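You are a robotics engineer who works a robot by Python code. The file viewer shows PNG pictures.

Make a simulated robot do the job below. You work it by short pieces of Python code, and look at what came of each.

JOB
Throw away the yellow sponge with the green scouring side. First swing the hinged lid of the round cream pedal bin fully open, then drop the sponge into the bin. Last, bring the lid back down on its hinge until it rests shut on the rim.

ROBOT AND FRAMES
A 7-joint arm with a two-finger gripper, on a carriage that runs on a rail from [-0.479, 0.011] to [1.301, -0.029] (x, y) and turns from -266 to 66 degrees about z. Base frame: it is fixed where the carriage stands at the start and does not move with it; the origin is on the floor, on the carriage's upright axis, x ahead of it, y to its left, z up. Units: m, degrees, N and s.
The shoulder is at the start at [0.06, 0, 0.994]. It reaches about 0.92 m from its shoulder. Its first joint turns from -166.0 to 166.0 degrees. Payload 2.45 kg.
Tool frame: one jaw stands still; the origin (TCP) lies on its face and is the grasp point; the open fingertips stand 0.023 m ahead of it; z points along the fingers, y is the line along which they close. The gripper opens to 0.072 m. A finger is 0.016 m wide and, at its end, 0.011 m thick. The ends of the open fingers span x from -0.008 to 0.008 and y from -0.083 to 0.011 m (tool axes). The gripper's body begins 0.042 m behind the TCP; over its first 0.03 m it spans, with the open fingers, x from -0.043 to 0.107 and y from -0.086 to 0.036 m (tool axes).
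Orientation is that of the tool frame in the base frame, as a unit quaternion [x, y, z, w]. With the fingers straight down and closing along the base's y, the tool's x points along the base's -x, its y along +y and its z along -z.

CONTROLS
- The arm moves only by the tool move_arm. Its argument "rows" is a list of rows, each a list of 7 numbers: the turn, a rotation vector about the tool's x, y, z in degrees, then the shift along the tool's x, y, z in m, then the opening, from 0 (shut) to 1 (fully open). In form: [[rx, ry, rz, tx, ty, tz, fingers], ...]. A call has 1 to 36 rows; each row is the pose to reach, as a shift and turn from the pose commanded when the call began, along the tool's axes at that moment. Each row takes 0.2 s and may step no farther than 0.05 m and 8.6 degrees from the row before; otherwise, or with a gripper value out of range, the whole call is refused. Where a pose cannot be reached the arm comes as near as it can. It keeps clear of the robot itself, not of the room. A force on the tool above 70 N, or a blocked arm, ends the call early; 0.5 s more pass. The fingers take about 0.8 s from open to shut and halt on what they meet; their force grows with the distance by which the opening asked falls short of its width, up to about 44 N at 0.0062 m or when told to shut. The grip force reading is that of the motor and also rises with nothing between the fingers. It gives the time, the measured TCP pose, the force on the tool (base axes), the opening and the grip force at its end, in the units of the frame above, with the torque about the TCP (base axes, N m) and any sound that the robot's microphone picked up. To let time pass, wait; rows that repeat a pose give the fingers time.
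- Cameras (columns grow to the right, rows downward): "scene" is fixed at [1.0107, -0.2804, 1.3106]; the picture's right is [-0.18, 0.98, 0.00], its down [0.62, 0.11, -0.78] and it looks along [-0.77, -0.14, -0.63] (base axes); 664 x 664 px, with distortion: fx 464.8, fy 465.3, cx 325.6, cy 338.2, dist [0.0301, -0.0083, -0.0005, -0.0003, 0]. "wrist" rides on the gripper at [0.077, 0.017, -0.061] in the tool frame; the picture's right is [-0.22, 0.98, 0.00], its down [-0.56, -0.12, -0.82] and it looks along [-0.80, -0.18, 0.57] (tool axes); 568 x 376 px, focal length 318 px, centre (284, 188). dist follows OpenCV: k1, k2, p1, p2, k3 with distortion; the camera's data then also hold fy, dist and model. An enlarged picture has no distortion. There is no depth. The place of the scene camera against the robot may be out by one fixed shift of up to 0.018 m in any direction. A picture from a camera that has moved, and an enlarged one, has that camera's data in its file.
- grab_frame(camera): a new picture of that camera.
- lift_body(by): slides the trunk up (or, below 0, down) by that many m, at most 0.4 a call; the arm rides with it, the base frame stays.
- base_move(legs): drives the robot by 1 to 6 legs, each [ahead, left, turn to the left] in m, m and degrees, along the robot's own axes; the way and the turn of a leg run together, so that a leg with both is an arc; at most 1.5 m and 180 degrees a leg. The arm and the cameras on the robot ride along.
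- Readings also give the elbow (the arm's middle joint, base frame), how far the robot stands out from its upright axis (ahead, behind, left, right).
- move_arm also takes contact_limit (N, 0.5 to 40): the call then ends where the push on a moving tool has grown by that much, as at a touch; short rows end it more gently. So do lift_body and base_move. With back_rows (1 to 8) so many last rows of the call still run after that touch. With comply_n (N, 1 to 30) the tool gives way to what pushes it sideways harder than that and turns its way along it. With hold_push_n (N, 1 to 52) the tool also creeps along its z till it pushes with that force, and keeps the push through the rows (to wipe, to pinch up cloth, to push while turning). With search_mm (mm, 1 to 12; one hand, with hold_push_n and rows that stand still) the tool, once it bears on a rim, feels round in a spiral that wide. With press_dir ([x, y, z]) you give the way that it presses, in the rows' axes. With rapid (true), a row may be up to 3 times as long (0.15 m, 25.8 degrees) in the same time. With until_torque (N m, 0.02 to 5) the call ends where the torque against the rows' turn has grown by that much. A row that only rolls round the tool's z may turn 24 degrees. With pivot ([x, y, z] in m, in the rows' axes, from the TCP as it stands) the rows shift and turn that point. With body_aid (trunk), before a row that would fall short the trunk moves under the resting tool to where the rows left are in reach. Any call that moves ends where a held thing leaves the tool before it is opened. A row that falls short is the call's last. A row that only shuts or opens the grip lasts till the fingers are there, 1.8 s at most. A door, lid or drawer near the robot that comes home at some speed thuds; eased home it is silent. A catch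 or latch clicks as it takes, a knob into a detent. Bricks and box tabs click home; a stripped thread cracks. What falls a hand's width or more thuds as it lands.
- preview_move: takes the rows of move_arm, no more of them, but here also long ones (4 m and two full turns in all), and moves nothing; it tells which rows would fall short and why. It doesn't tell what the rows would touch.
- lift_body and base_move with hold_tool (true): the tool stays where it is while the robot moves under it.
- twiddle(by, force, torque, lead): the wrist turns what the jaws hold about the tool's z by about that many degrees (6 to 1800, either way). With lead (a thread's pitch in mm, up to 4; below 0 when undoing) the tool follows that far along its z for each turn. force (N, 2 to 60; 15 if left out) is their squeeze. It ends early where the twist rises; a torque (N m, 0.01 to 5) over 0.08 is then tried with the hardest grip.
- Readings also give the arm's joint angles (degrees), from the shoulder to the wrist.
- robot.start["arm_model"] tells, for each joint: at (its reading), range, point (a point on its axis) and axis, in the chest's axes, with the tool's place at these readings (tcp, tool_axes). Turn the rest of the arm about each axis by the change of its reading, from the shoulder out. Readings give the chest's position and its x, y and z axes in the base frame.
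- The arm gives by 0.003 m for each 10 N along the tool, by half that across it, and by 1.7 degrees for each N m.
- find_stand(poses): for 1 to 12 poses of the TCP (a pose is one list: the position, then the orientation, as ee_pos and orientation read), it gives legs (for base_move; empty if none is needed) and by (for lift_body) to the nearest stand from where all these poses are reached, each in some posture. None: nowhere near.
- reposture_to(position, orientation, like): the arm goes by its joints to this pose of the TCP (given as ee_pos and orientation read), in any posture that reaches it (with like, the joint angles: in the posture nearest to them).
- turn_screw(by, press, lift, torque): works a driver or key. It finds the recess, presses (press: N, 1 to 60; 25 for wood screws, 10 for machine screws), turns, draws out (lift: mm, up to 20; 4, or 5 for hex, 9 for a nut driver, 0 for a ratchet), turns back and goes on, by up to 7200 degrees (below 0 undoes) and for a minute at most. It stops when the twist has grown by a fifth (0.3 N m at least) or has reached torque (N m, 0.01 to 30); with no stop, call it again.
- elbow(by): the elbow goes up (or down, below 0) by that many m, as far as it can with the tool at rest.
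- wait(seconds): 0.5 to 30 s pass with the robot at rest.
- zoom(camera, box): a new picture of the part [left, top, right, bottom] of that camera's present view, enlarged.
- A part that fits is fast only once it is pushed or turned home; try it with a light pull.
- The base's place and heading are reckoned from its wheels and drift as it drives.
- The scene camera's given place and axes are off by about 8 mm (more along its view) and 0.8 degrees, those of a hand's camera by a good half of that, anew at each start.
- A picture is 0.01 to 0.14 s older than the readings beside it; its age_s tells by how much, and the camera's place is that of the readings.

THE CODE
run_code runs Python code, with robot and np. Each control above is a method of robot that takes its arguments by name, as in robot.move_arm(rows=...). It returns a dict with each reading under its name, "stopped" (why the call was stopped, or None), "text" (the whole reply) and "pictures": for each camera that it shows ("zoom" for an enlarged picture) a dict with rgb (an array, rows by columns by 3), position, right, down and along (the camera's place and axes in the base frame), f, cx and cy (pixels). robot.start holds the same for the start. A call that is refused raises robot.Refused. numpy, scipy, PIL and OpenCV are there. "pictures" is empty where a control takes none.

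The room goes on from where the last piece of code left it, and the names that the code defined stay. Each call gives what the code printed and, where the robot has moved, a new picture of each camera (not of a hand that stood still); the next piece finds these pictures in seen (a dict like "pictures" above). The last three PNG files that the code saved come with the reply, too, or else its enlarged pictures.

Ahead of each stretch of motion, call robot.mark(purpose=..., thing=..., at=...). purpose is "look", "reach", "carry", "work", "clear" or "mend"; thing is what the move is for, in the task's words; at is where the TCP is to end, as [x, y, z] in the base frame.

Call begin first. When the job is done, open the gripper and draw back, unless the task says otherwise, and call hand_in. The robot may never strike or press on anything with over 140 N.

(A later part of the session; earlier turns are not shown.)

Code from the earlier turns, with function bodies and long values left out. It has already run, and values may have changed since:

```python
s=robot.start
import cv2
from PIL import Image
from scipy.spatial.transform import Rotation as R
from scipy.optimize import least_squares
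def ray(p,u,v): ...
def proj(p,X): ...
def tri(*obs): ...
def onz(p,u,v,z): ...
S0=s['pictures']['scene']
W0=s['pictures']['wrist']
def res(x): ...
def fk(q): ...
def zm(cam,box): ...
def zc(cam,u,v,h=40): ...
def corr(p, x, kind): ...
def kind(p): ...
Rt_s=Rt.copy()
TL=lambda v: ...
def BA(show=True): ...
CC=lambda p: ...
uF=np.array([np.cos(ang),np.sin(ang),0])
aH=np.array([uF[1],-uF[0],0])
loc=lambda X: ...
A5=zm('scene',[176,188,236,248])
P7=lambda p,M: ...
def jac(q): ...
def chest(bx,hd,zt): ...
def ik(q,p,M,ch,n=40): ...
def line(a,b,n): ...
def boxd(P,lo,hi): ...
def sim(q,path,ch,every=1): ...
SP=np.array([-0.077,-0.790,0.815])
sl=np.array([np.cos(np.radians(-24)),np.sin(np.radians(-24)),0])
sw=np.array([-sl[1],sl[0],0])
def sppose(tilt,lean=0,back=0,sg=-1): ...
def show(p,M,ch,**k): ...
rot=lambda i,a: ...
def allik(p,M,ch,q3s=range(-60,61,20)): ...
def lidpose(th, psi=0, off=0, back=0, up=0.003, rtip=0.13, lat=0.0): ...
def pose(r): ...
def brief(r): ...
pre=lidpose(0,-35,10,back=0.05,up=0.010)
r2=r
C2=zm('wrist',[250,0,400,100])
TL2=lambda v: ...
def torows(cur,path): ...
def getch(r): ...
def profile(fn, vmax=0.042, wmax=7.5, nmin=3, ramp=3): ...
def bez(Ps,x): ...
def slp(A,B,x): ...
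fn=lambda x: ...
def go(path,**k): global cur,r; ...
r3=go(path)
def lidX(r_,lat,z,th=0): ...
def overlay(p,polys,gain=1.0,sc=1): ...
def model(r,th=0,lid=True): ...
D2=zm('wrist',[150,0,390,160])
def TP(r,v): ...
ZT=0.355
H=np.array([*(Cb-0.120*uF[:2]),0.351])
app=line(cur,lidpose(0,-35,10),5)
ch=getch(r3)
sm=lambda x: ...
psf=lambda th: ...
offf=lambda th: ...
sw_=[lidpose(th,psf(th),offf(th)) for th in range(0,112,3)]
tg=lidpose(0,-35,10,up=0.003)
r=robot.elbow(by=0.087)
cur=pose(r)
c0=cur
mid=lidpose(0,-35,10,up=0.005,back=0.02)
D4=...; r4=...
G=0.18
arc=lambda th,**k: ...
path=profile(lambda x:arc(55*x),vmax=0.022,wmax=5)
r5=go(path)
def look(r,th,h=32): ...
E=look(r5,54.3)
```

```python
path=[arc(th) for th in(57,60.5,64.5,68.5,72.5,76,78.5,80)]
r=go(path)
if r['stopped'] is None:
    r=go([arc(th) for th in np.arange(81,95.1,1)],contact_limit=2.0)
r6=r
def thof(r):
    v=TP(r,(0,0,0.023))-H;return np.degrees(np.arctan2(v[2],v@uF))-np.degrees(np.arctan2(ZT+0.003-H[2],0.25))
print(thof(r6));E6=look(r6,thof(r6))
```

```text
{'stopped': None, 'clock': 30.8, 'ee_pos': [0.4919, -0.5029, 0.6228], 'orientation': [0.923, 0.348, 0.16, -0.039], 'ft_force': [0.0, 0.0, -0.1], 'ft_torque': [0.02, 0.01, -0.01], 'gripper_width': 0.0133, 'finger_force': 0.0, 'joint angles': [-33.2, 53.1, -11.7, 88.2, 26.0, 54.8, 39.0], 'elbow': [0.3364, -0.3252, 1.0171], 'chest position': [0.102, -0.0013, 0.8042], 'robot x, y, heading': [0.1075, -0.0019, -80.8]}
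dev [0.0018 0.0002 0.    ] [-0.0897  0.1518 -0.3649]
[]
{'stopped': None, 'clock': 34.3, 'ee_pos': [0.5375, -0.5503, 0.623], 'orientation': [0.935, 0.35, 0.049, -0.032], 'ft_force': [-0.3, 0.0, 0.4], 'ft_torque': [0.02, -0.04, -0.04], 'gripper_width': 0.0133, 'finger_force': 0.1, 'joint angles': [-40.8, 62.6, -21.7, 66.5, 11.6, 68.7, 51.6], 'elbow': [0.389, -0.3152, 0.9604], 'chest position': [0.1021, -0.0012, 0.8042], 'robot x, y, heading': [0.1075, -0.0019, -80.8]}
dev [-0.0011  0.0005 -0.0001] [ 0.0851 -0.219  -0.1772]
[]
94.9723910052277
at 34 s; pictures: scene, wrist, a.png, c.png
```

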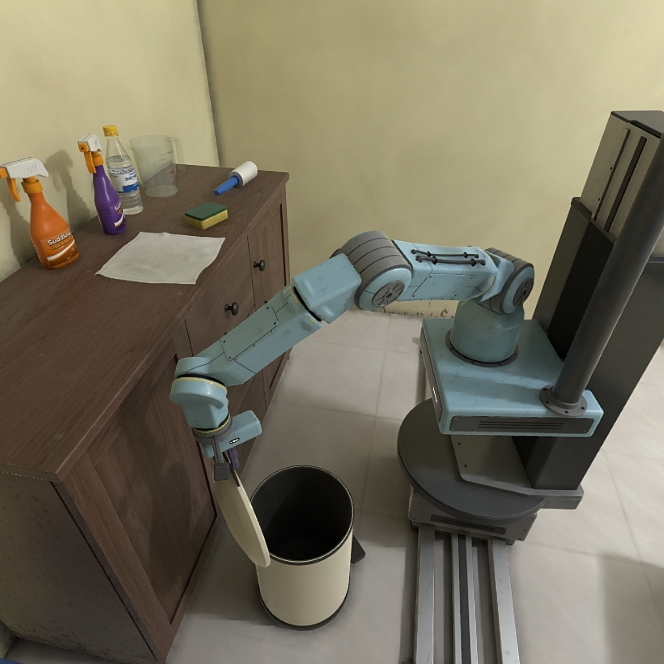

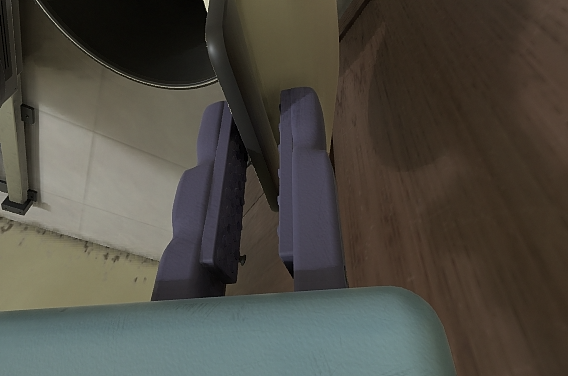

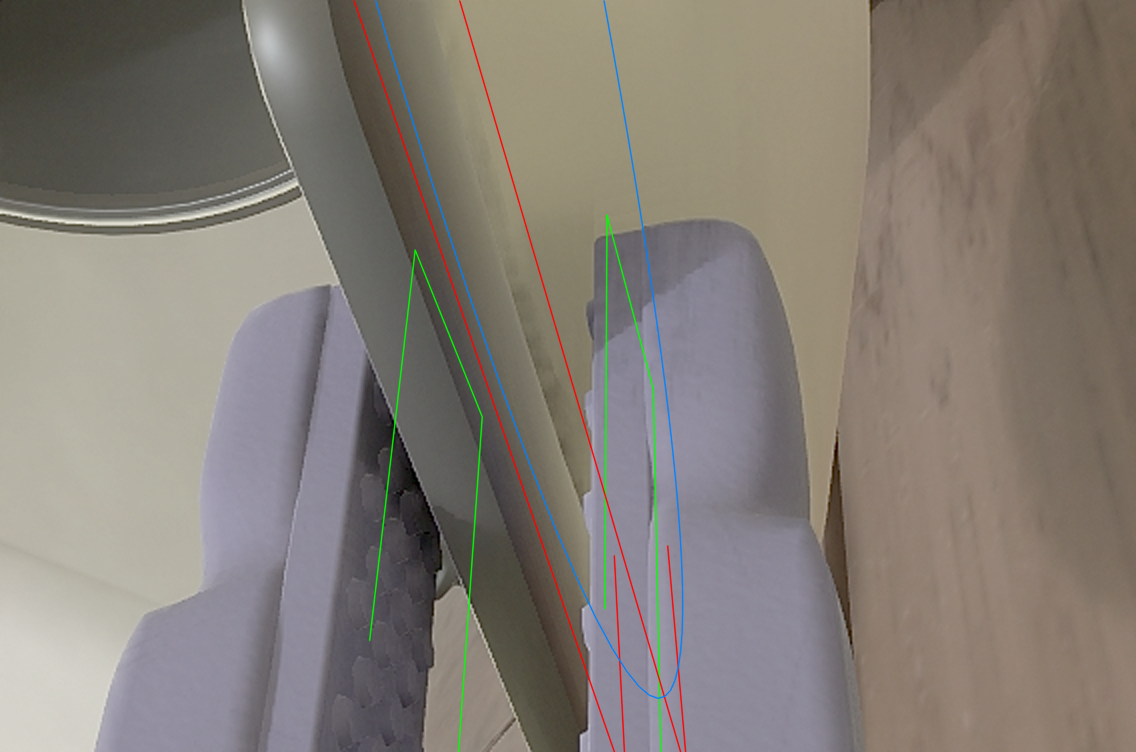

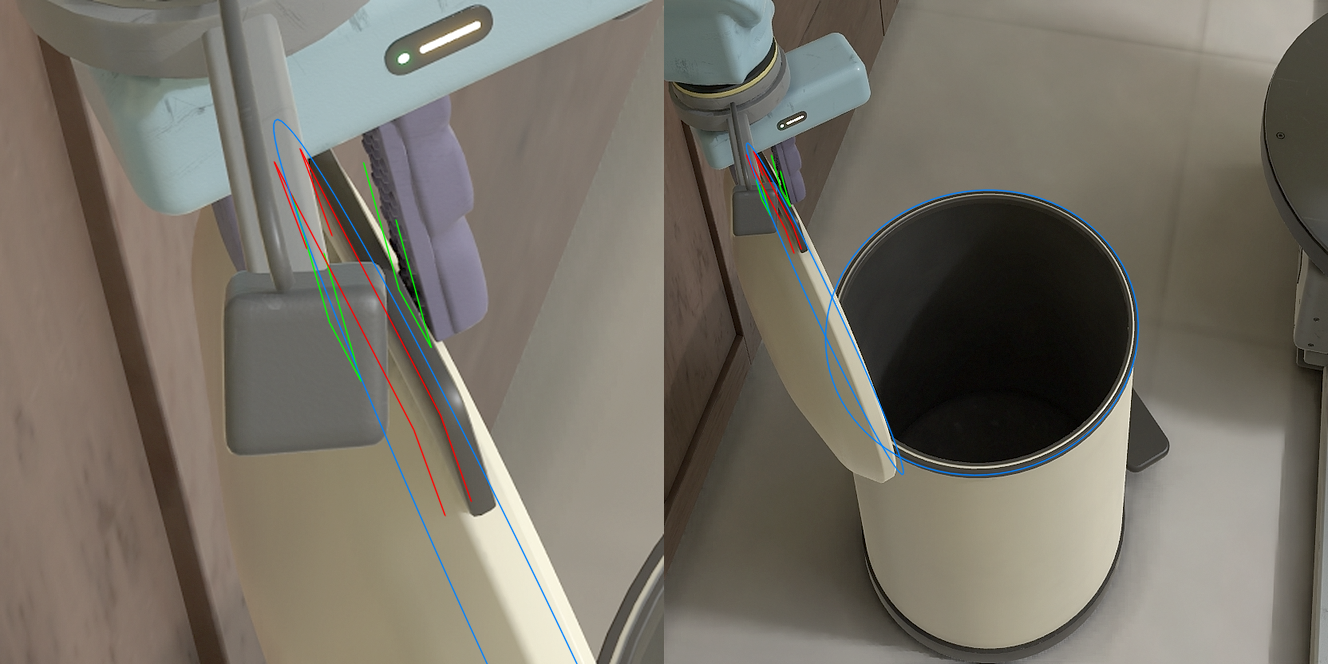

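```python
off0=offf;ps0=psf
offf=lambda th:off0(th) if th<=95 else float(np.interp(th,[95,105,112,120],[off0(95),-14,-19,-20]))
psf=lambda th:ps0(th) if th<=95 else float(np.interp(th,[95,105,120],[ps0(95),0,0]))
ths=np.arange(96,104.1,1)
sim(r6['joint angles'],[arc(th)[:2] for th in np.arange(96,116,1)],getch(r6),4)
r7=go([arc(th) for th in ths],contact_limit=1.8)
print(thof(r7));E7=look(r7,thof(r7)-1)
```

```text
0 [-41.  63. -22.  64.  11.  70.  52.] err 0.000 elb [ 0.39 -0.32  0.95] wr [ 0.53 -0.57  0.8 ] shelf 0.23 col 0.28 board 0.11
4 [-41.  67. -24.  58.   8.  73.  54.] err 0.000 elb [ 0.4  -0.32  0.93] wr [ 0.55 -0.58  0.8 ] shelf 0.22 col 0.28 board 0.10
8 [-41.  71. -26.  50.   6.  77.  56.] err 0.000 elb [ 0.41 -0.32  0.91] wr [ 0.57 -0.58  0.8 ] shelf 0.21 col 0.28 board 0.10
12 [-40.  76. -26.  38.   3.  85.  56.] err 0.000 elb [ 0.4  -0.34  0.87] wr [ 0.58 -0.6   0.79] shelf 0.20 col 0.29 board 0.08
16 [-35.  87. -29.  12.  -3. 103.  55.] err 0.002 elb [ 0.38 -0.37  0.79] wr [ 0.6  -0.61  0.78] shelf 0.16 col 0.30 board 0.07
19 [-34.  89. -15.   7. -19. 107.  55.] err 0.023 elb [ 0.39 -0.36  0.8 ] wr [ 0.6  -0.61  0.78] shelf 0.17 col 0.30 board 0.07
{'stopped': "stopped in row 3: the force on the tool changed by as much as was asked; the commanded pose now lies on the row's line, as far along as the tool got", 'clock': 35.4, 'ee_pos': [0.5433, -0.5573, 0.6212], 'orientation': [0.934, 0.353, 0.037, -0.031], 'ft_force': [-0.2, 0.4, 0.6], 'ft_torque': [-0.01, 0.02, -0.01], 'gripper_width': 0.0137, 'finger_force': 1.2, 'joint angles': [-41.0, 64.0, -22.4, 63.5, 10.1, 70.5, 52.3], 'elbow': [0.3943, -0.3158, 0.9507], 'chest position': [0.1021, -0.0012, 0.8042], 'robot x, y, heading': [0.1075, -0.0019, -80.8]}
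dev [-0.0241  0.0229  0.0072] [ 3.6135 -2.9379  0.0754]
[]
97.05256012187817
at 35 s; pictures: scene, wrist, a.png, c.png
```

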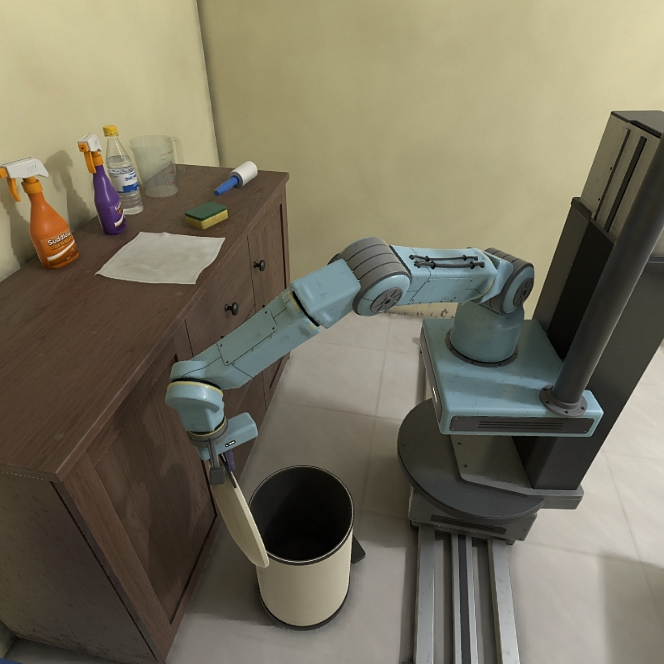

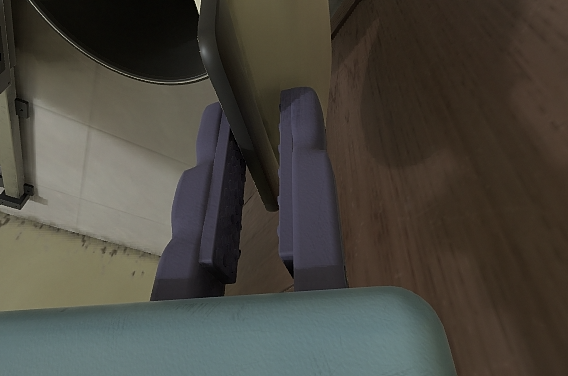

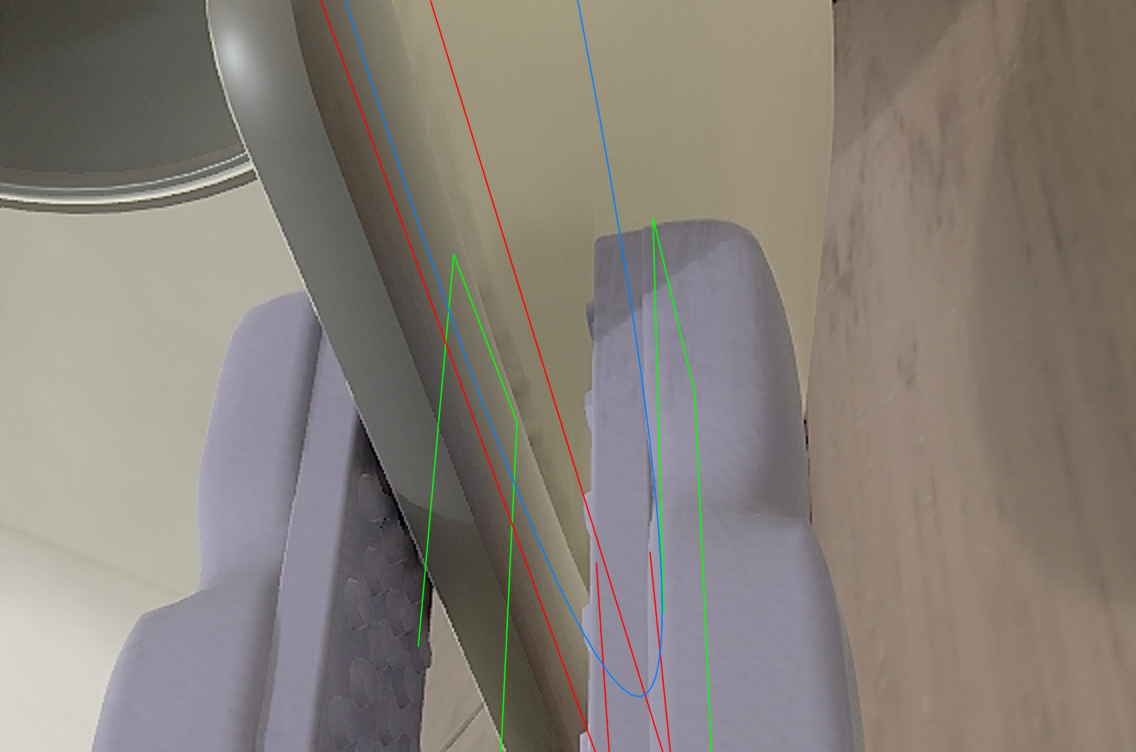

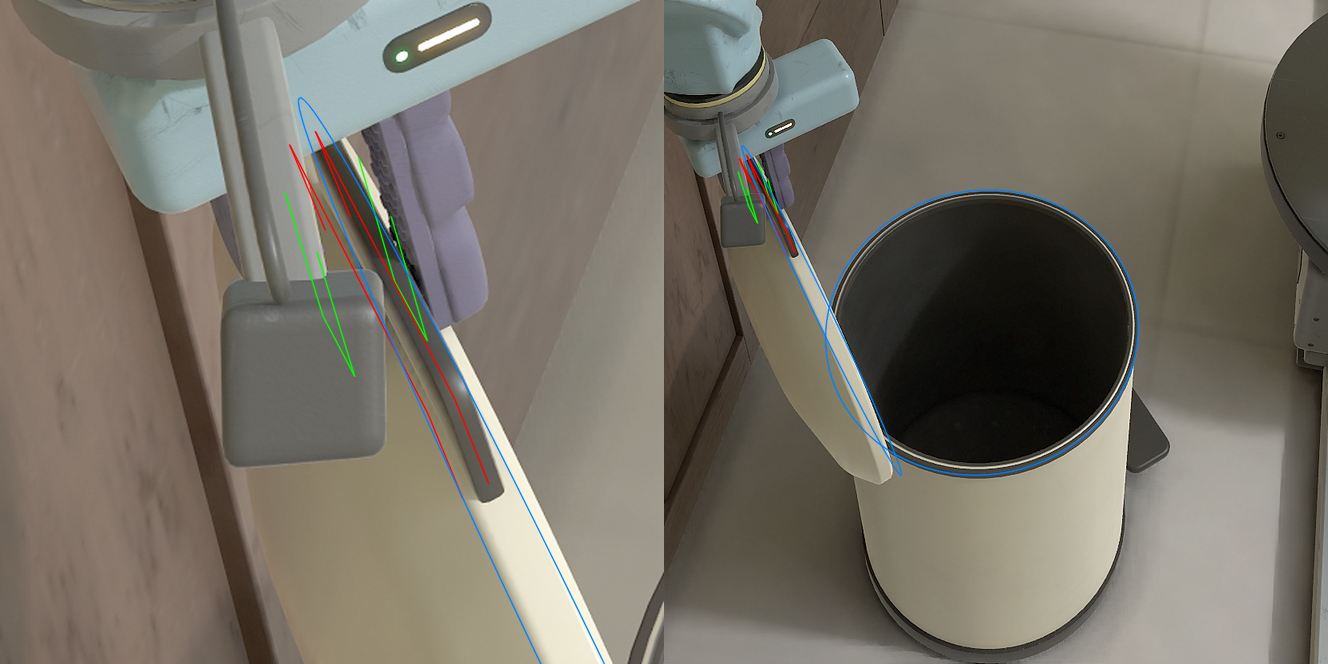

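```python
r8=robot.wait(seconds=0.6);print(r8['text']);print(thof(r8),np.array(r8['ft_force'])@uF)
def shift(a,b,box):
    l,t_,r_,b_=box;g=lambda p:cv2.cvtColor(p['rgb'],cv2.COLOR_RGB2GRAY)[t_:b_,l:r_].astype(np.float32)
    W=np.eye(2,3,dtype=np.float32);_,W=cv2.findTransformECC(g(a),g(b),W,cv2.MOTION_TRANSLATION,(3,100,1e-6),None,3);return W[:,2]
for a,b in((E,E6),(E6,E7)):print(shift(a[2],b[2],(400,200,490,460)),shift(a[2],b[2],(440,380,520,490)))
print('lid',shift(E6[2],E7[2],(70,270,165,400)))
```

```text
clock: 36.0
ee_pos: [0.5433, -0.5572, 0.621]
orientation: [0.934, 0.353, 0.037, -0.03]
ft_force: [-0.4, 0.8, 0.8]
mean force: [-0.79, 0.69, 0.63]
ft_torque: [0.01, 0.0, 0.01]
gripper_width: 0.0137
finger_force: 0.6
joint angles: [-41.0, 63.9, -22.4, 63.6, 10.2, 70.4, 52.3]
elbow: [0.3923, -0.3185, 0.9533]
trunk travel left (down, up): [-0.287, 0.303]
robot x, y, heading: [0.1075, -0.0019, -80.8]
stands out: [0.685, 0.261, 1.409, 0.799]
chest position: [0.1021, -0.0012, 0.8042]
chest axes: [[0.1569, -0.9876, 0.0], [0.9876, 0.1569, 0.0], [0.0, 0.0, 1.0]]
97.05227259848245 0.8650119739871835
[-0.0101 -0.0039] [-0.0037 -0.0073]
[0.1235 0.3652] [0.1174 0.457 ]
lid [-4.4769 13.3969]
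at 36 s; pictures: scene, wrist
```

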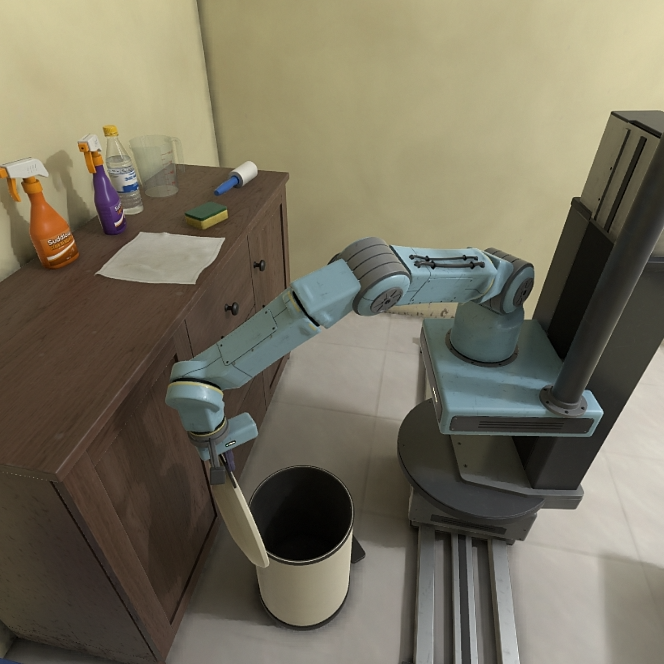

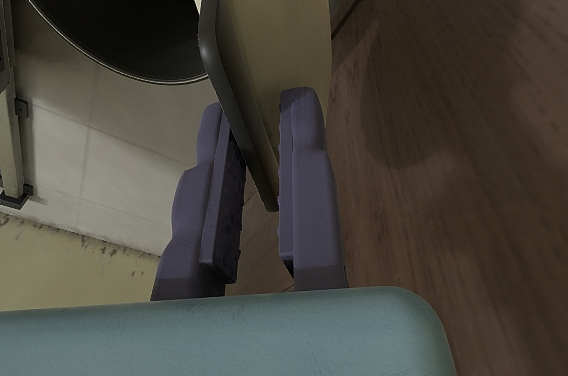

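```python
for rr,pp in((s,W0),(r2,C2),(r3,D2),(r4,D4),(r5,E[1]),(r6,E6[1]),(r7,E7[1])):
    p,M=pose(rr);print(M.T@(pp['position']-p),M.T@pp['along'])
cur=pose(r8);OPEN=cur
robot.mark(purpose='clear',thing='lid of the cream pedal bin',at=[float(v) for v in cur[0]+[0,0,0.15]])
r9=go([(cur[0]+[0,0,0.002],cur[1],0.30),(cur[0]+[0,0,0.004],cur[1],0.42)])
F1=zm('scene',[190,400,420,630]);sh=shift(E7[2],F1,(70,270,165,400));print('lid shift',sh)
if np.linalg.norm(sh)<7:
    r10=robot.lift_body(by=0.15);brief(r10);cur=pose(r10)
    F2=zm('scene',[190,400,420,630]);print('lid shift',shift(E7[2],F2,(70,270,165,400)))
```

```text
[ 0.0766  0.0165 -0.0599] [-0.8005 -0.1774  0.5724]
[ 0.0786  0.0181 -0.0594] [-0.8004 -0.1785  0.5723]
[ 0.0764  0.0191 -0.0613] [-0.799  -0.1801  0.5736]
[ 0.0777  0.0183 -0.0612] [-0.7974 -0.1789  0.5764]
[ 0.077   0.0179 -0.0611] [-0.8003 -0.1777  0.5725]
[ 0.0764  0.0163 -0.0622] [-0.8003 -0.1773  0.5726]
[ 0.0765  0.0131 -0.062 ] [-0.7982 -0.1766  0.5759]
{'stopped': None, 'clock': 36.7, 'ee_pos': [0.5417, -0.5559, 0.6269], 'orientation': [0.935, 0.353, 0.038, -0.025], 'ft_force': [0.5, -0.4, -1.4], 'ft_torque': [0.01, -0.01, 0.05], 'gripper_width': 0.0305, 'finger_force': 0.1, 'joint angles': [-41.1, 63.5, -22.6, 63.9, 10.2, 70.0, 52.4], 'elbow': [0.3924, -0.3163, 0.9544], 'chest position': [0.1021, -0.0013, 0.8042], 'robot x, y, heading': [0.1075, -0.0019, -80.8]}
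dev [-0.0016  0.0013  0.0019] [-0.4981 -0.305  -0.0651]
[]
lid shift [0.0202 0.0023]
{'stopped': None, 'clock': 39.3, 'ee_pos': [0.542, -0.5554, 0.7757], 'orientation': [0.934, 0.354, 0.038, -0.025], 'ft_force': [-0.1, -1.0, -0.1], 'ft_torque': [0.01, 0.0, 0.02], 'gripper_width': 0.0305, 'finger_force': 0.1, 'joint angles': [-41.3, 63.5, -22.9, 63.9, 10.4, 70.1, 52.2], 'elbow': [0.3924, -0.3149, 1.1037], 'chest position': [0.1012, -0.0028, 0.9537], 'robot x, y, heading': [0.1075, -0.0019, -80.8]}
lid shift [-0.0336 -0.2142]
at 39 s; pictures: scene, wrist, 057_zoom.png, 059_zoom.png
```

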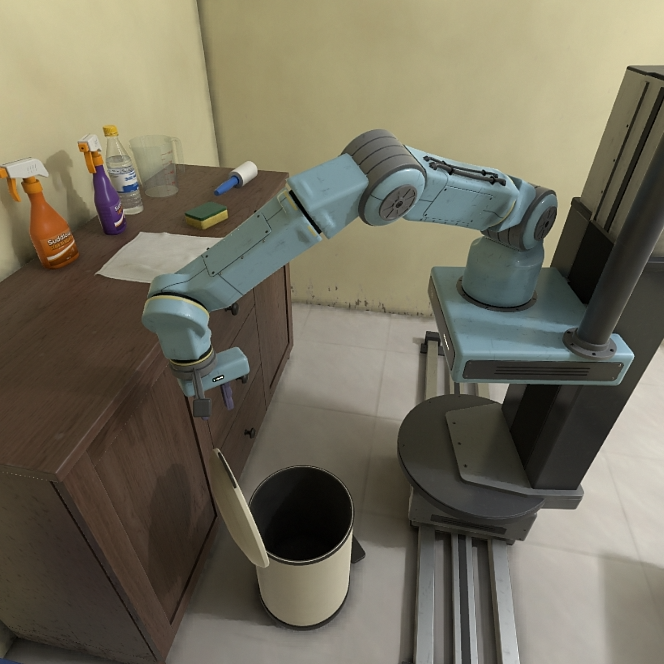

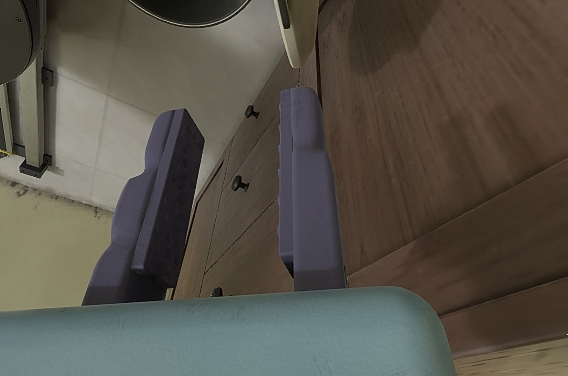

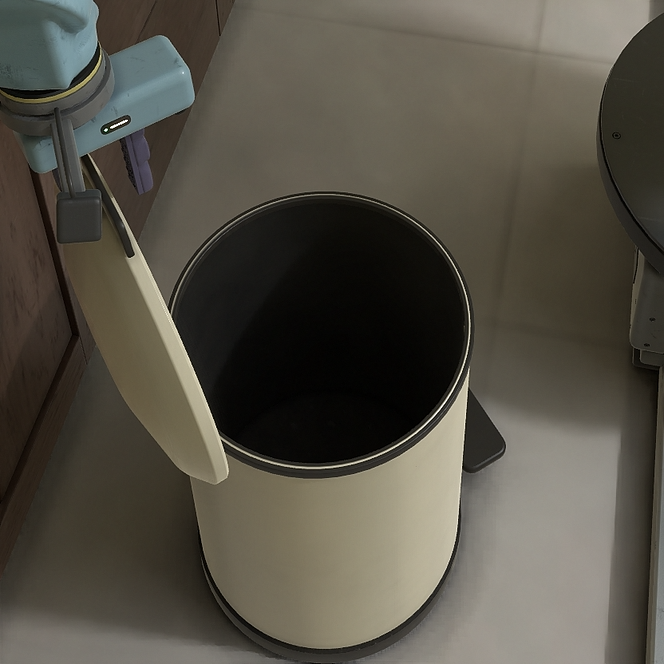

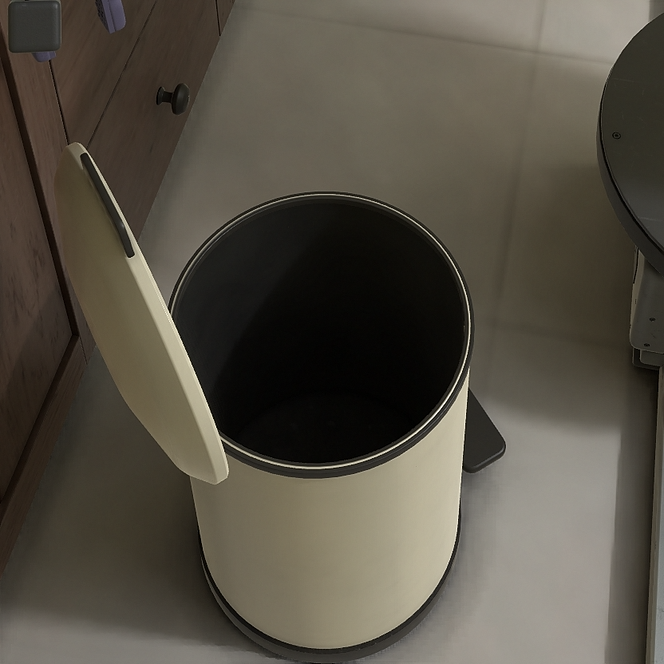

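```python
G1=zm('scene',[196,438,256,498]);G2=zm('wrist',[230,0,365,90])
W7=r8['pictures'].get('wrist') or r7['pictures']['wrist']
Image.fromarray(overlay(G1,model(r10,95.3)[2:],1.6,1)).save('a.png')
Image.fromarray(overlay(G2,model(r10,95.3)[2:],1.6,2)).save('b.png')
Image.fromarray(overlay(W7,model(r7,95.3),1.9,3)[:750,450:1150]).save('c.png')
```

```text
Traceback (most recent call last):
  File "code26", line 3, in <module>
    W7=r8['pictures'].get('wrist') or r7['pictures']['wrist']
                                      ~~~~~~~~~~~~~~^^^^^^^^^
KeyError: 'wrist'
at 39 s; pictures: 061_zoom.png, 062_zoom.png
```

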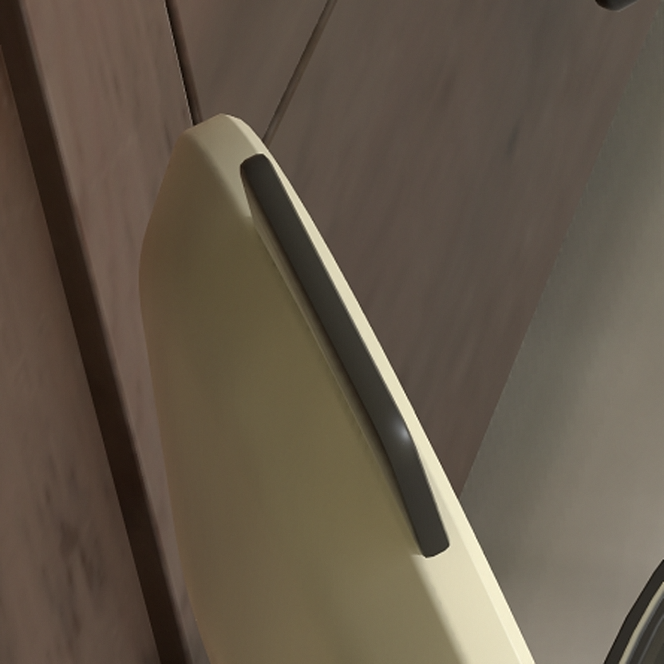

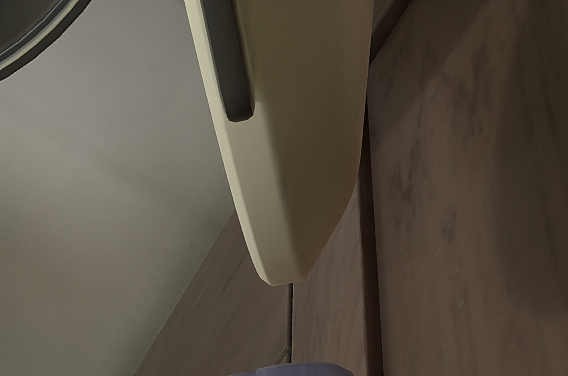

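```python
def lidloc(X,th):
    return loc(H+R.from_rotvec(-aH*np.radians(th)).apply(X-H))
def wfix(p,rr):
    # wrist picture with the camera placed rigidly on the measured tool
    q=dict(p);t_,M=pose(rr);C=Rt_s.T@np.stack([W0['right'],W0['down'],W0['along']],1)
    q['position']=t_+M@np.array([0.0768,0.0178,-0.0607]);q['right'],q['down'],q['along']=(M@C).T
    return q
W7=wfix(E7[1],r8)
XA,e=tri((CC(G1),251,152),(CC(G2),240,121),(CC(W7),283,405)) if False else tri((CC(G1),251,152),(CC(G2),240,121));print(XA,e,lidloc(XA,95))
XB,e=tri((CC(G1),396,432),(CC(W7),124,12));print(XB,e,lidloc(XB,95))
for v in[(0,0,0.023),(0.008,-0.0137,0.023),(-0.008,-0.0137,0.023),(0,-0.022,0.023)]:print(lidloc(TP(r8,v),95))
Image.fromarray(overlay(G1,model(r10,95.3)[2:],1.6,1)).save('a.png')
Image.fromarray(overlay(G2,model(r10,95.3)[2:],1.6,2)).save('b.png')
root=[([lidX(0.126*np.cos(a),0.126*np.sin(a),ZT,95.3) for a in np.linspace(-0.4,0.4,20)],(255,255,0))]
Image.fromarray(overlay(W7,model(r8,95.3)+root,1.9,2)).save('c.png')
```

```text
[ 0.5109 -0.568   0.6164] [0.0008, 0.0008] [ 0.1466 -0.0347  0.3529]
[ 0.5615 -0.5261  0.6159] [0.0013, 0.0013] [0.1463 0.031  0.3548]
[ 0.1294 -0.0011  0.3669]
[0.1294 0.0068 0.3532]
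[ 0.1279 -0.0092  0.3533]
[ 0.1282 -0.0012  0.345 ]
at 39 s; pictures: a.png, b.png, c.png
```

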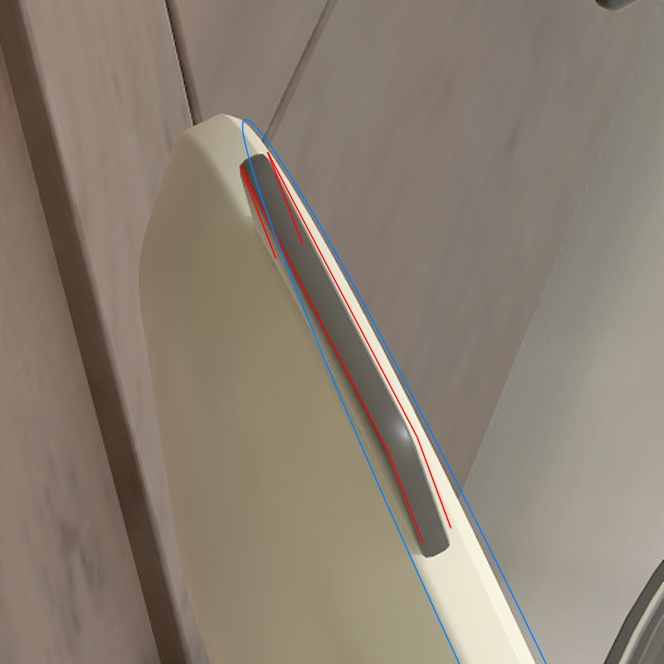

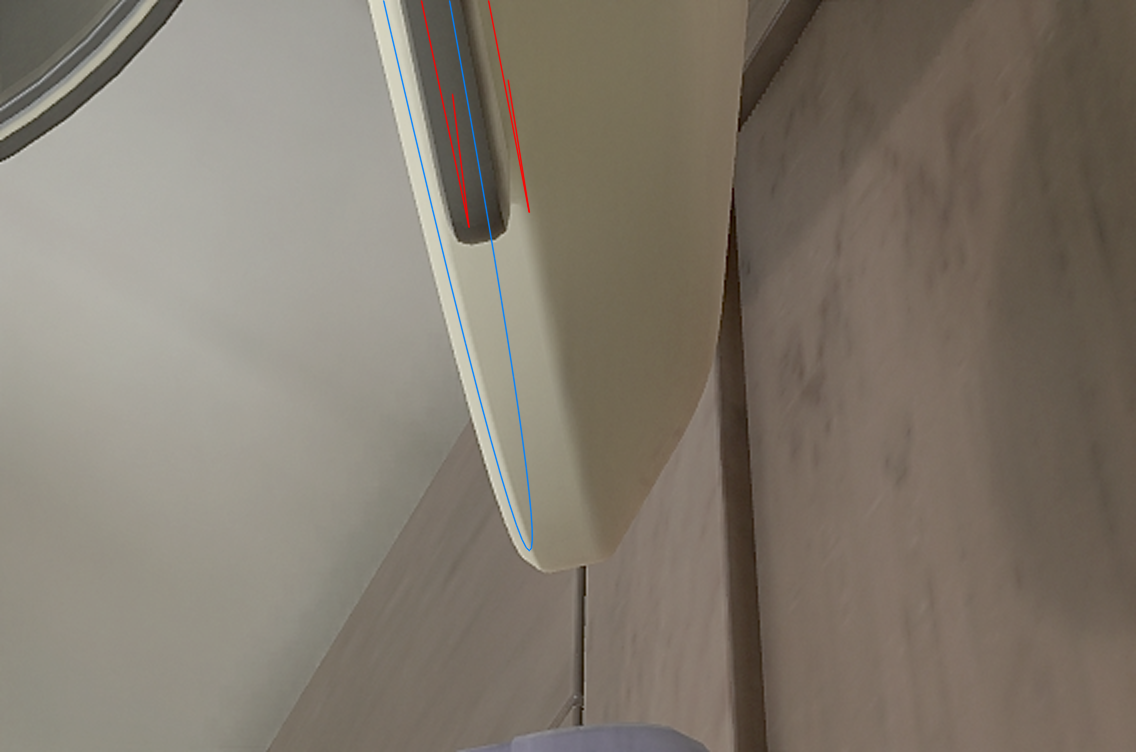

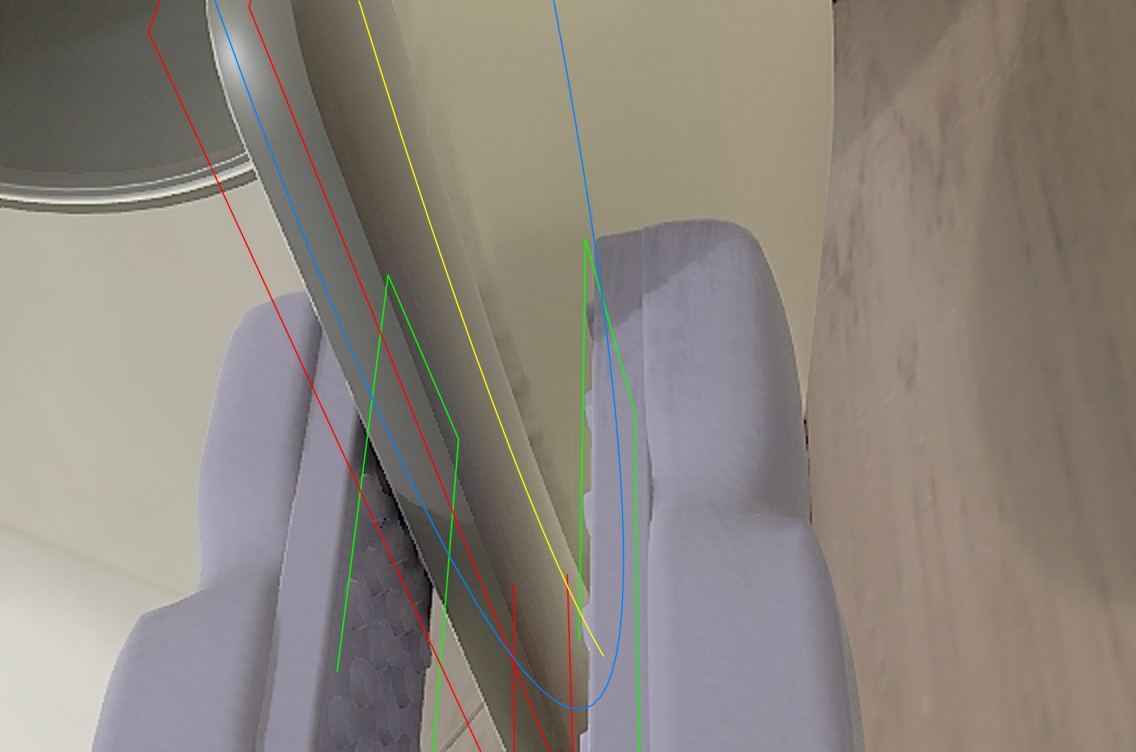

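```python
ZS=0.801
def spbox(x):
    c=np.array([x[0],x[1],0]);a=np.array([np.cos(x[2]),np.sin(x[2]),0]);b=np.array([-a[1],a[0],0])
    return lambda i,j,k:c+a*i*x[3]/2+b*j*x[4]/2+np.array([0,0,x[6]+k*x[5]])
# edges: (picture, corner, corner, points on the edge)
edges=[(A5,(1,-1,1),(-1,-1,1),[(112,263),(360,154)]),(A5,(-1,-1,1),(-1,1,1),[(400,152),(550,200)]),
 (A5,(1,1,1),(-1,1,1),[(305,328),(545,217)]),(A5,(1,-1,1),(1,1,1),[(110,283),(255,331)]),
 (A5,(1,1,0),(-1,1,0),[(320,456),(560,339)]),(A5,(1,-1,0),(1,1,0),[(135,408),(275,458)])]
def fitsp():
    def res(x):
        B=spbox(x);o=[(x[6]-ZS)/0.002]
        for p,a,b,pts in edges:
            u=proj(CC(p),[B(*a),B(*b)]);d=u[1]-u[0];n=np.array([-d[1],d[0]])/np.linalg.norm(d);D=np.linalg.norm(B(0,0,1)-p['position'])
            o+=[(np.array(q)-u[0])@n/p['f']*D/(0.001 if kind(p)=='s' else 0.0005) for q in pts]
        return o
    f=least_squares(res,[-0.077,-0.79,np.radians(-24),0.093,0.062,0.03,ZS],x_scale=0.01);print(f.x,np.degrees(f.x[2]),f.fun.round(1));return f.x
xs=fitsp()
def setsp(xs):
    global SP,sl,sw
    SP=np.array([xs[0],xs[1],xs[6]+0.015]);sl=np.array([np.cos(xs[2]),np.sin(xs[2]),0]);sw=np.array([-sl[1],sl[0],0])
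setsp(xs)
gp=sppose(10,sg=1);pg=sppose(10,sg=1,back=0.055);print(gp[0],pg[0],gp[0]+0.023*gp[1][:,2])
c0=cur
path=profile(lambda x:(bez([c0[0],[0.40,-0.52,0.90],[0.0,-0.64,0.95],pg[0]],x),slp(c0[1],pg[1],x/0.95),0.42+0.58*min(1,2*x)))
print(len(path));q=sim(r10['joint angles'],[p[:2] for p in path]+[gp],getch(r10),3)
print(np.array([p[0] for p in path])[::3])
print(robot.preview_move(rows=torows(cur,path+[(*gp,1)]))['text'])
```

```text
[-0.071  -0.7884 -0.4274  0.0939  0.0637  0.031   0.801 ] -24.488499438699993 [ 0.  -0.   0.  -0.1  0.1  0.   0.2  0.1 -0.3 -0.1 -0.1  0.1  0.1]
[-0.0581 -0.7547  0.8288] [-0.0668 -0.7507  0.883 ] [-0.0545 -0.7563  0.8062]
20
0 [-41.  61. -22.  67.  10.  68.  50.] err 0.000 elb [ 0.39 -0.31  1.12] wr [ 0.52 -0.57  0.96] shelf 0.24 col 0.28 board 0.15
3 [-36.  49. -19.  84.   6.  60.  29.] err 0.000 elb [ 0.33 -0.3   1.19] wr [ 0.44 -0.56  1.02] shelf 0.27 col 0.27 board 0.19
6 [-24.  39. -14.  94.   1.  55.   4.] err 0.000 elb [ 0.26 -0.31  1.24] wr [ 0.33 -0.57  1.06] shelf 0.29 col 0.27 board 0.22
9 [ -8.  36.  -9.  95.  -3.  56. -23.] err 0.000 elb [ 0.18 -0.32  1.26] wr [ 0.21 -0.59  1.08] shelf 0.29 col 0.27 board 0.23
12 [  9.  38.  -3.  88.  -7.  60. -52.] err 0.000 elb [ 0.11 -0.34  1.25] wr [ 0.09 -0.62  1.09] shelf 0.29 col 0.27 board 0.23
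15 [ 23.  47.   3.  71. -13.  71. -82.] err 0.000 elb [ 0.04 -0.37  1.21] wr [-0.02 -0.67  1.09] shelf 0.27 col 0.28 board 0.22
18 [  28.   61.    7.   45.  -21.   86. -108.] err 0.000 elb [-0.01 -0.42  1.12] wr [-0.09 -0.73  1.07] shelf 0.24 col 0.29 board 0.20
20 [  28.   67.    7.   42.  -20.   82. -106.] err 0.000 elb [-0.01 -0.43  1.08] wr [-0.09 -0.74  1.01] shelf 0.22 col 0.30 board 0.14
[[ 0.5333 -0.5535  0.7829]
 [ 0.4464 -0.5502  0.8341]
 [ 0.335  -0.5659  0.8739]
 [ 0.2218 -0.5945  0.8991]
 [ 0.1098 -0.6342  0.9117]
 [ 0.0049 -0.6867  0.909 ]
 [-0.06   -0.7408  0.8886]]
every row is in reach
at 39 s; pictures: scene, wrist
```

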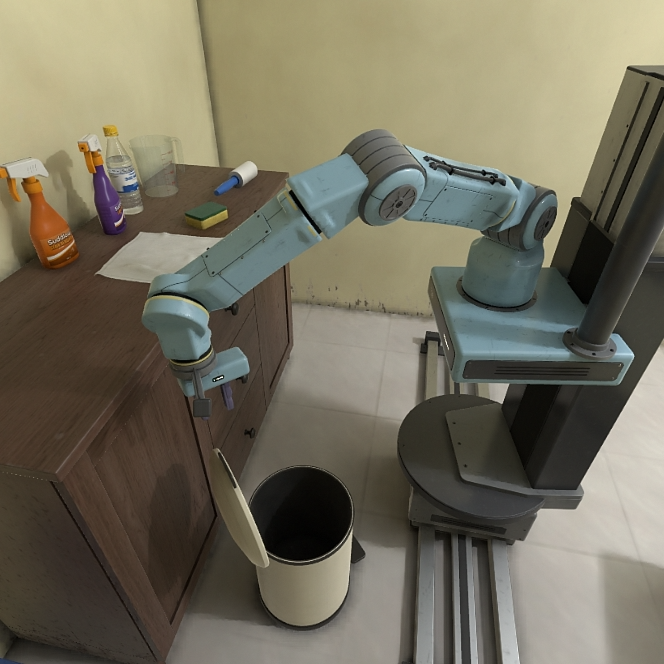

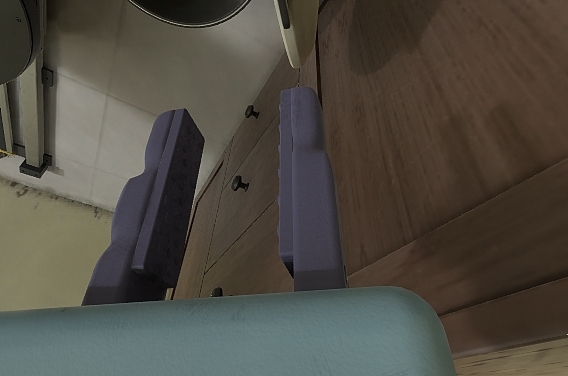

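```python
robot.mark(purpose='reach',thing='yellow sponge with the green scouring side',at=[float(v) for v in gp[0]])
r11=go(path)
def spm(xs):
    B=spbox(xs);return [([B(1,1,k),B(1,-1,k),B(-1,-1,k),B(-1,1,k),B(1,1,k)],(255,0,0)) for k in(0,1)]
K1=zm('scene',[165,160,255,250]);K2=wfix(robot.grab_frame(camera='wrist')['pictures']['wrist'],r11)
Image.fromarray(overlay(K1,model(r11,lid=False)+spm(xs),1.3,1)).save('a.png')
Image.fromarray(overlay(K2,model(r11,lid=False)+spm(xs),1.3,2)).save('b.png')
Image.fromarray(overlay(K2,[],1.3,2)).save('c.png')
```

```text
{'stopped': None, 'clock': 43.7, 'ee_pos': [-0.065, -0.7514, 0.8859], 'orientation': [0.211, 0.974, -0.02, 0.081], 'ft_force': [-0.7, 0.6, 0.1], 'ft_torque': [0.0, -0.01, -0.03], 'gripper_width': 0.0705, 'finger_force': 0.2, 'joint angles': [27.9, 64.4, 7.5, 37.9, -24.1, 90.9, -108.9], 'elbow': [-0.0055, -0.4247, 1.0968], 'chest position': [0.1013, -0.0027, 0.9537], 'robot x, y, heading': [0.1075, -0.0019, -80.8]}
dev [ 0.0018 -0.0007  0.0029] [-0.0698  0.5073  0.0181]
[]
at 44 s; pictures: scene, wrist, a.png, b.png, c.png
```

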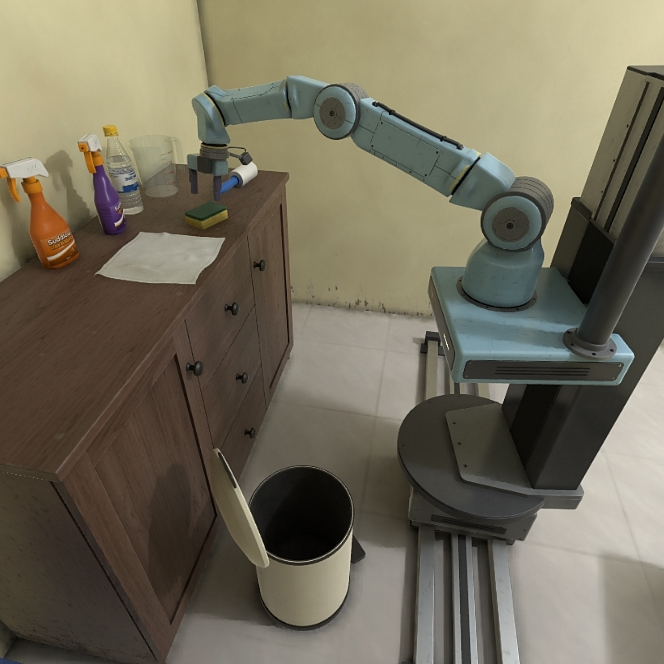

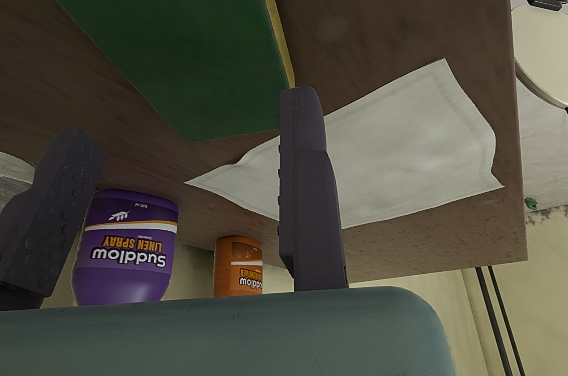

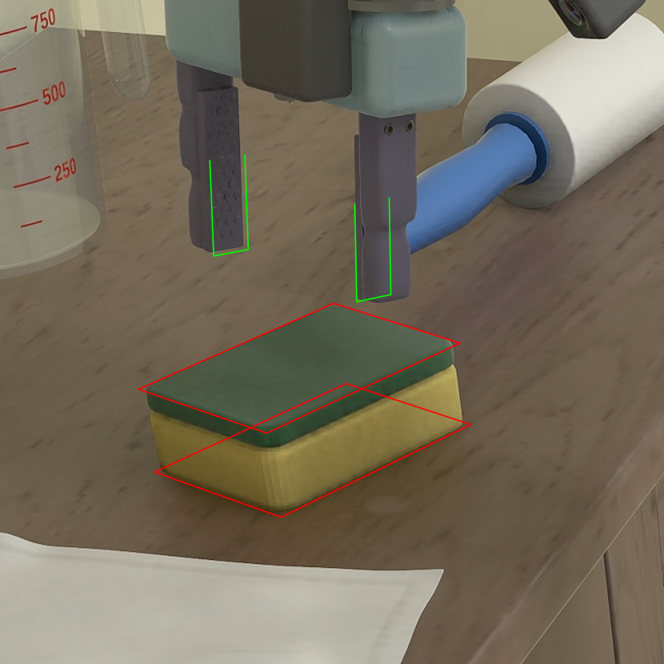

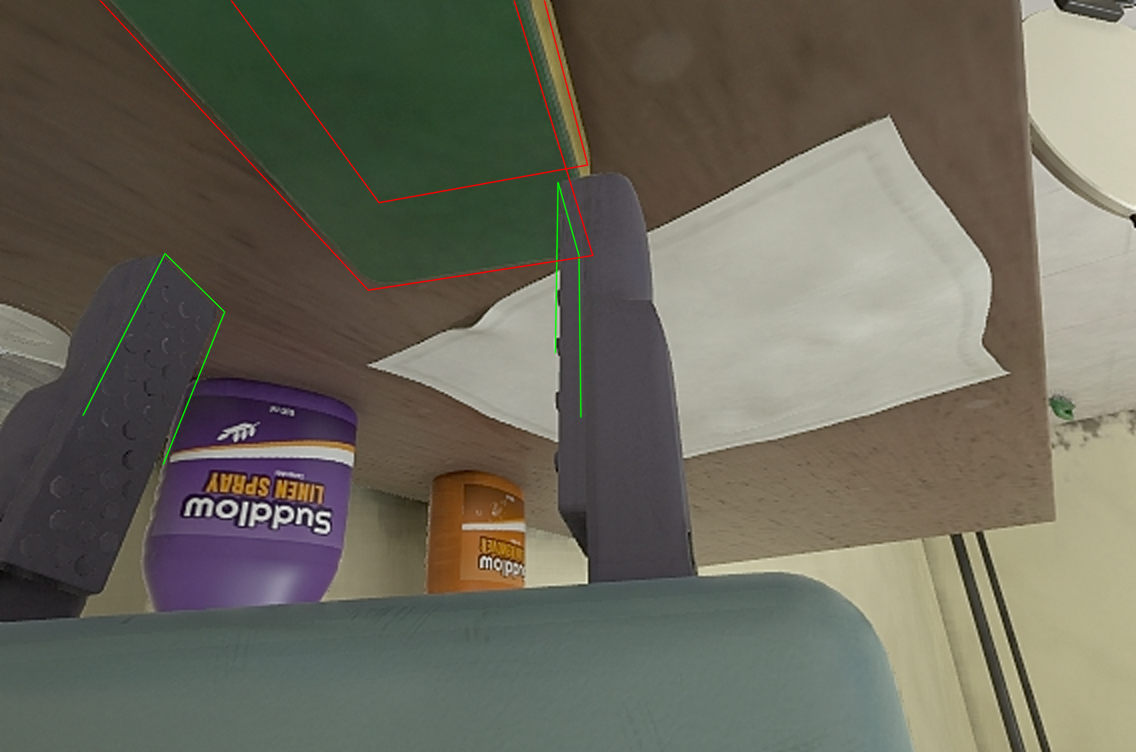

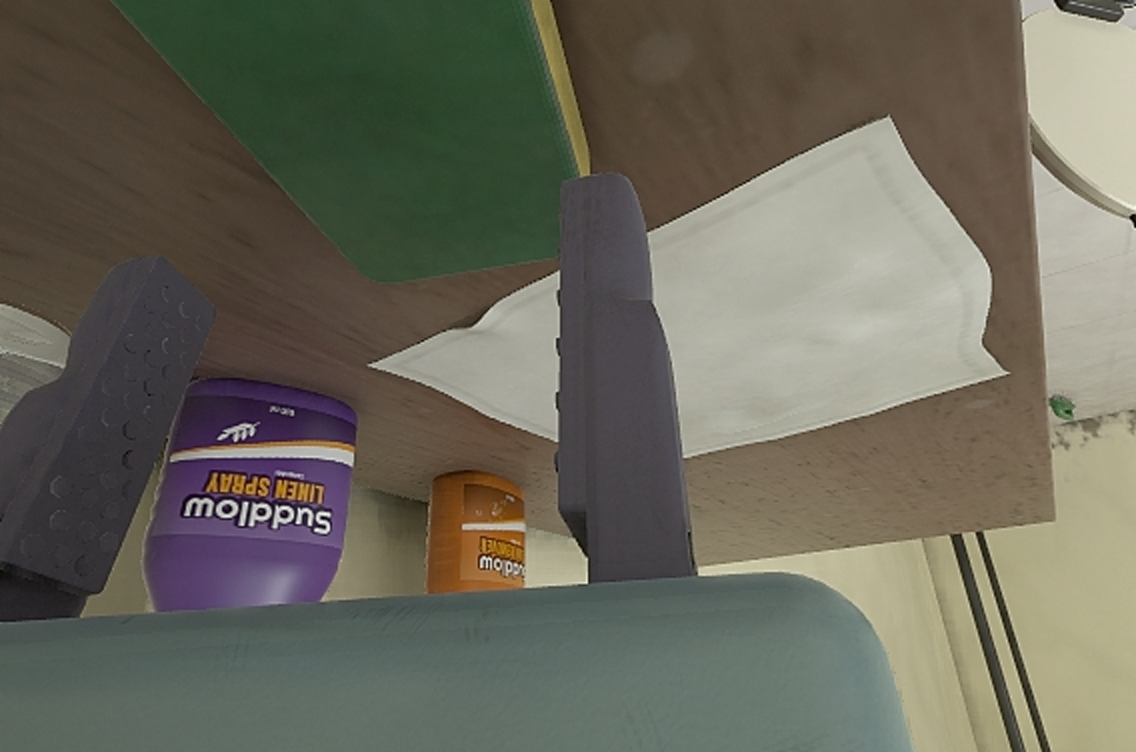

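```python
setsp(xs);SP=SP+0.0008*sw+[0,0,0.002];gp=sppose(10,sg=1);c0=cur
path=profile(lambda x:(bez([c0[0],gp[0]-0.04*gp[1][:,2],gp[0]],x),slp(c0[1],gp[1],2*x),1),vmax=0.012,ramp=2)
r12=go(path,contact_limit=4)
if r12['stopped'] is None:
    c0=cur;y=c0[1][:,1]
    r13=go([(c0[0]-0.0015*y,c0[1],0.92),(c0[0]-0.003*y,c0[1],0.86),(c0[0]-0.003*y,c0[1],0.82)])
K3=zm('scene',[165,160,255,250])
```

```text
{'stopped': None, 'clock': 46.2, 'ee_pos': [-0.0582, -0.7528, 0.8295], 'orientation': [0.211, 0.974, -0.017, 0.085], 'ft_force': [0.6, -0.1, 0.2], 'ft_torque': [0.0, 0.03, 0.02], 'gripper_width': 0.0705, 'finger_force': 0.0, 'joint angles': [28.1, 66.9, 8.5, 42.5, -21.4, 82.2, -105.6], 'elbow': [-0.0101, -0.4298, 1.0762], 'chest position': [0.1012, -0.0028, 0.9537], 'robot x, y, heading': [0.1075, -0.0019, -80.8]}
dev [-0.0004  0.0011 -0.0013] [ 0.168  -0.0115  0.0558]
[]
{'stopped': None, 'clock': 47.2, 'ee_pos': [-0.0591, -0.7552, 0.8303], 'orientation': [0.211, 0.974, -0.018, 0.085], 'ft_force': [-0.2, -0.4, 0.5], 'ft_torque': [-0.05, -0.01, -0.02], 'gripper_width': 0.0583, 'finger_force': 2.8, 'joint angles': [27.9, 67.7, 8.4, 40.7, -21.7, 83.4, -106.0], 'elbow': [-0.0122, -0.432, 1.0735], 'chest position': [0.1013, -0.0028, 0.9537], 'robot x, y, heading': [0.1075, -0.0019, -80.8]}
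dev [0.0003 0.0003 0.0008] [-0.1115  0.0242 -0.0097]
[]
at 47 s; pictures: scene, wrist, 071_zoom.png
```

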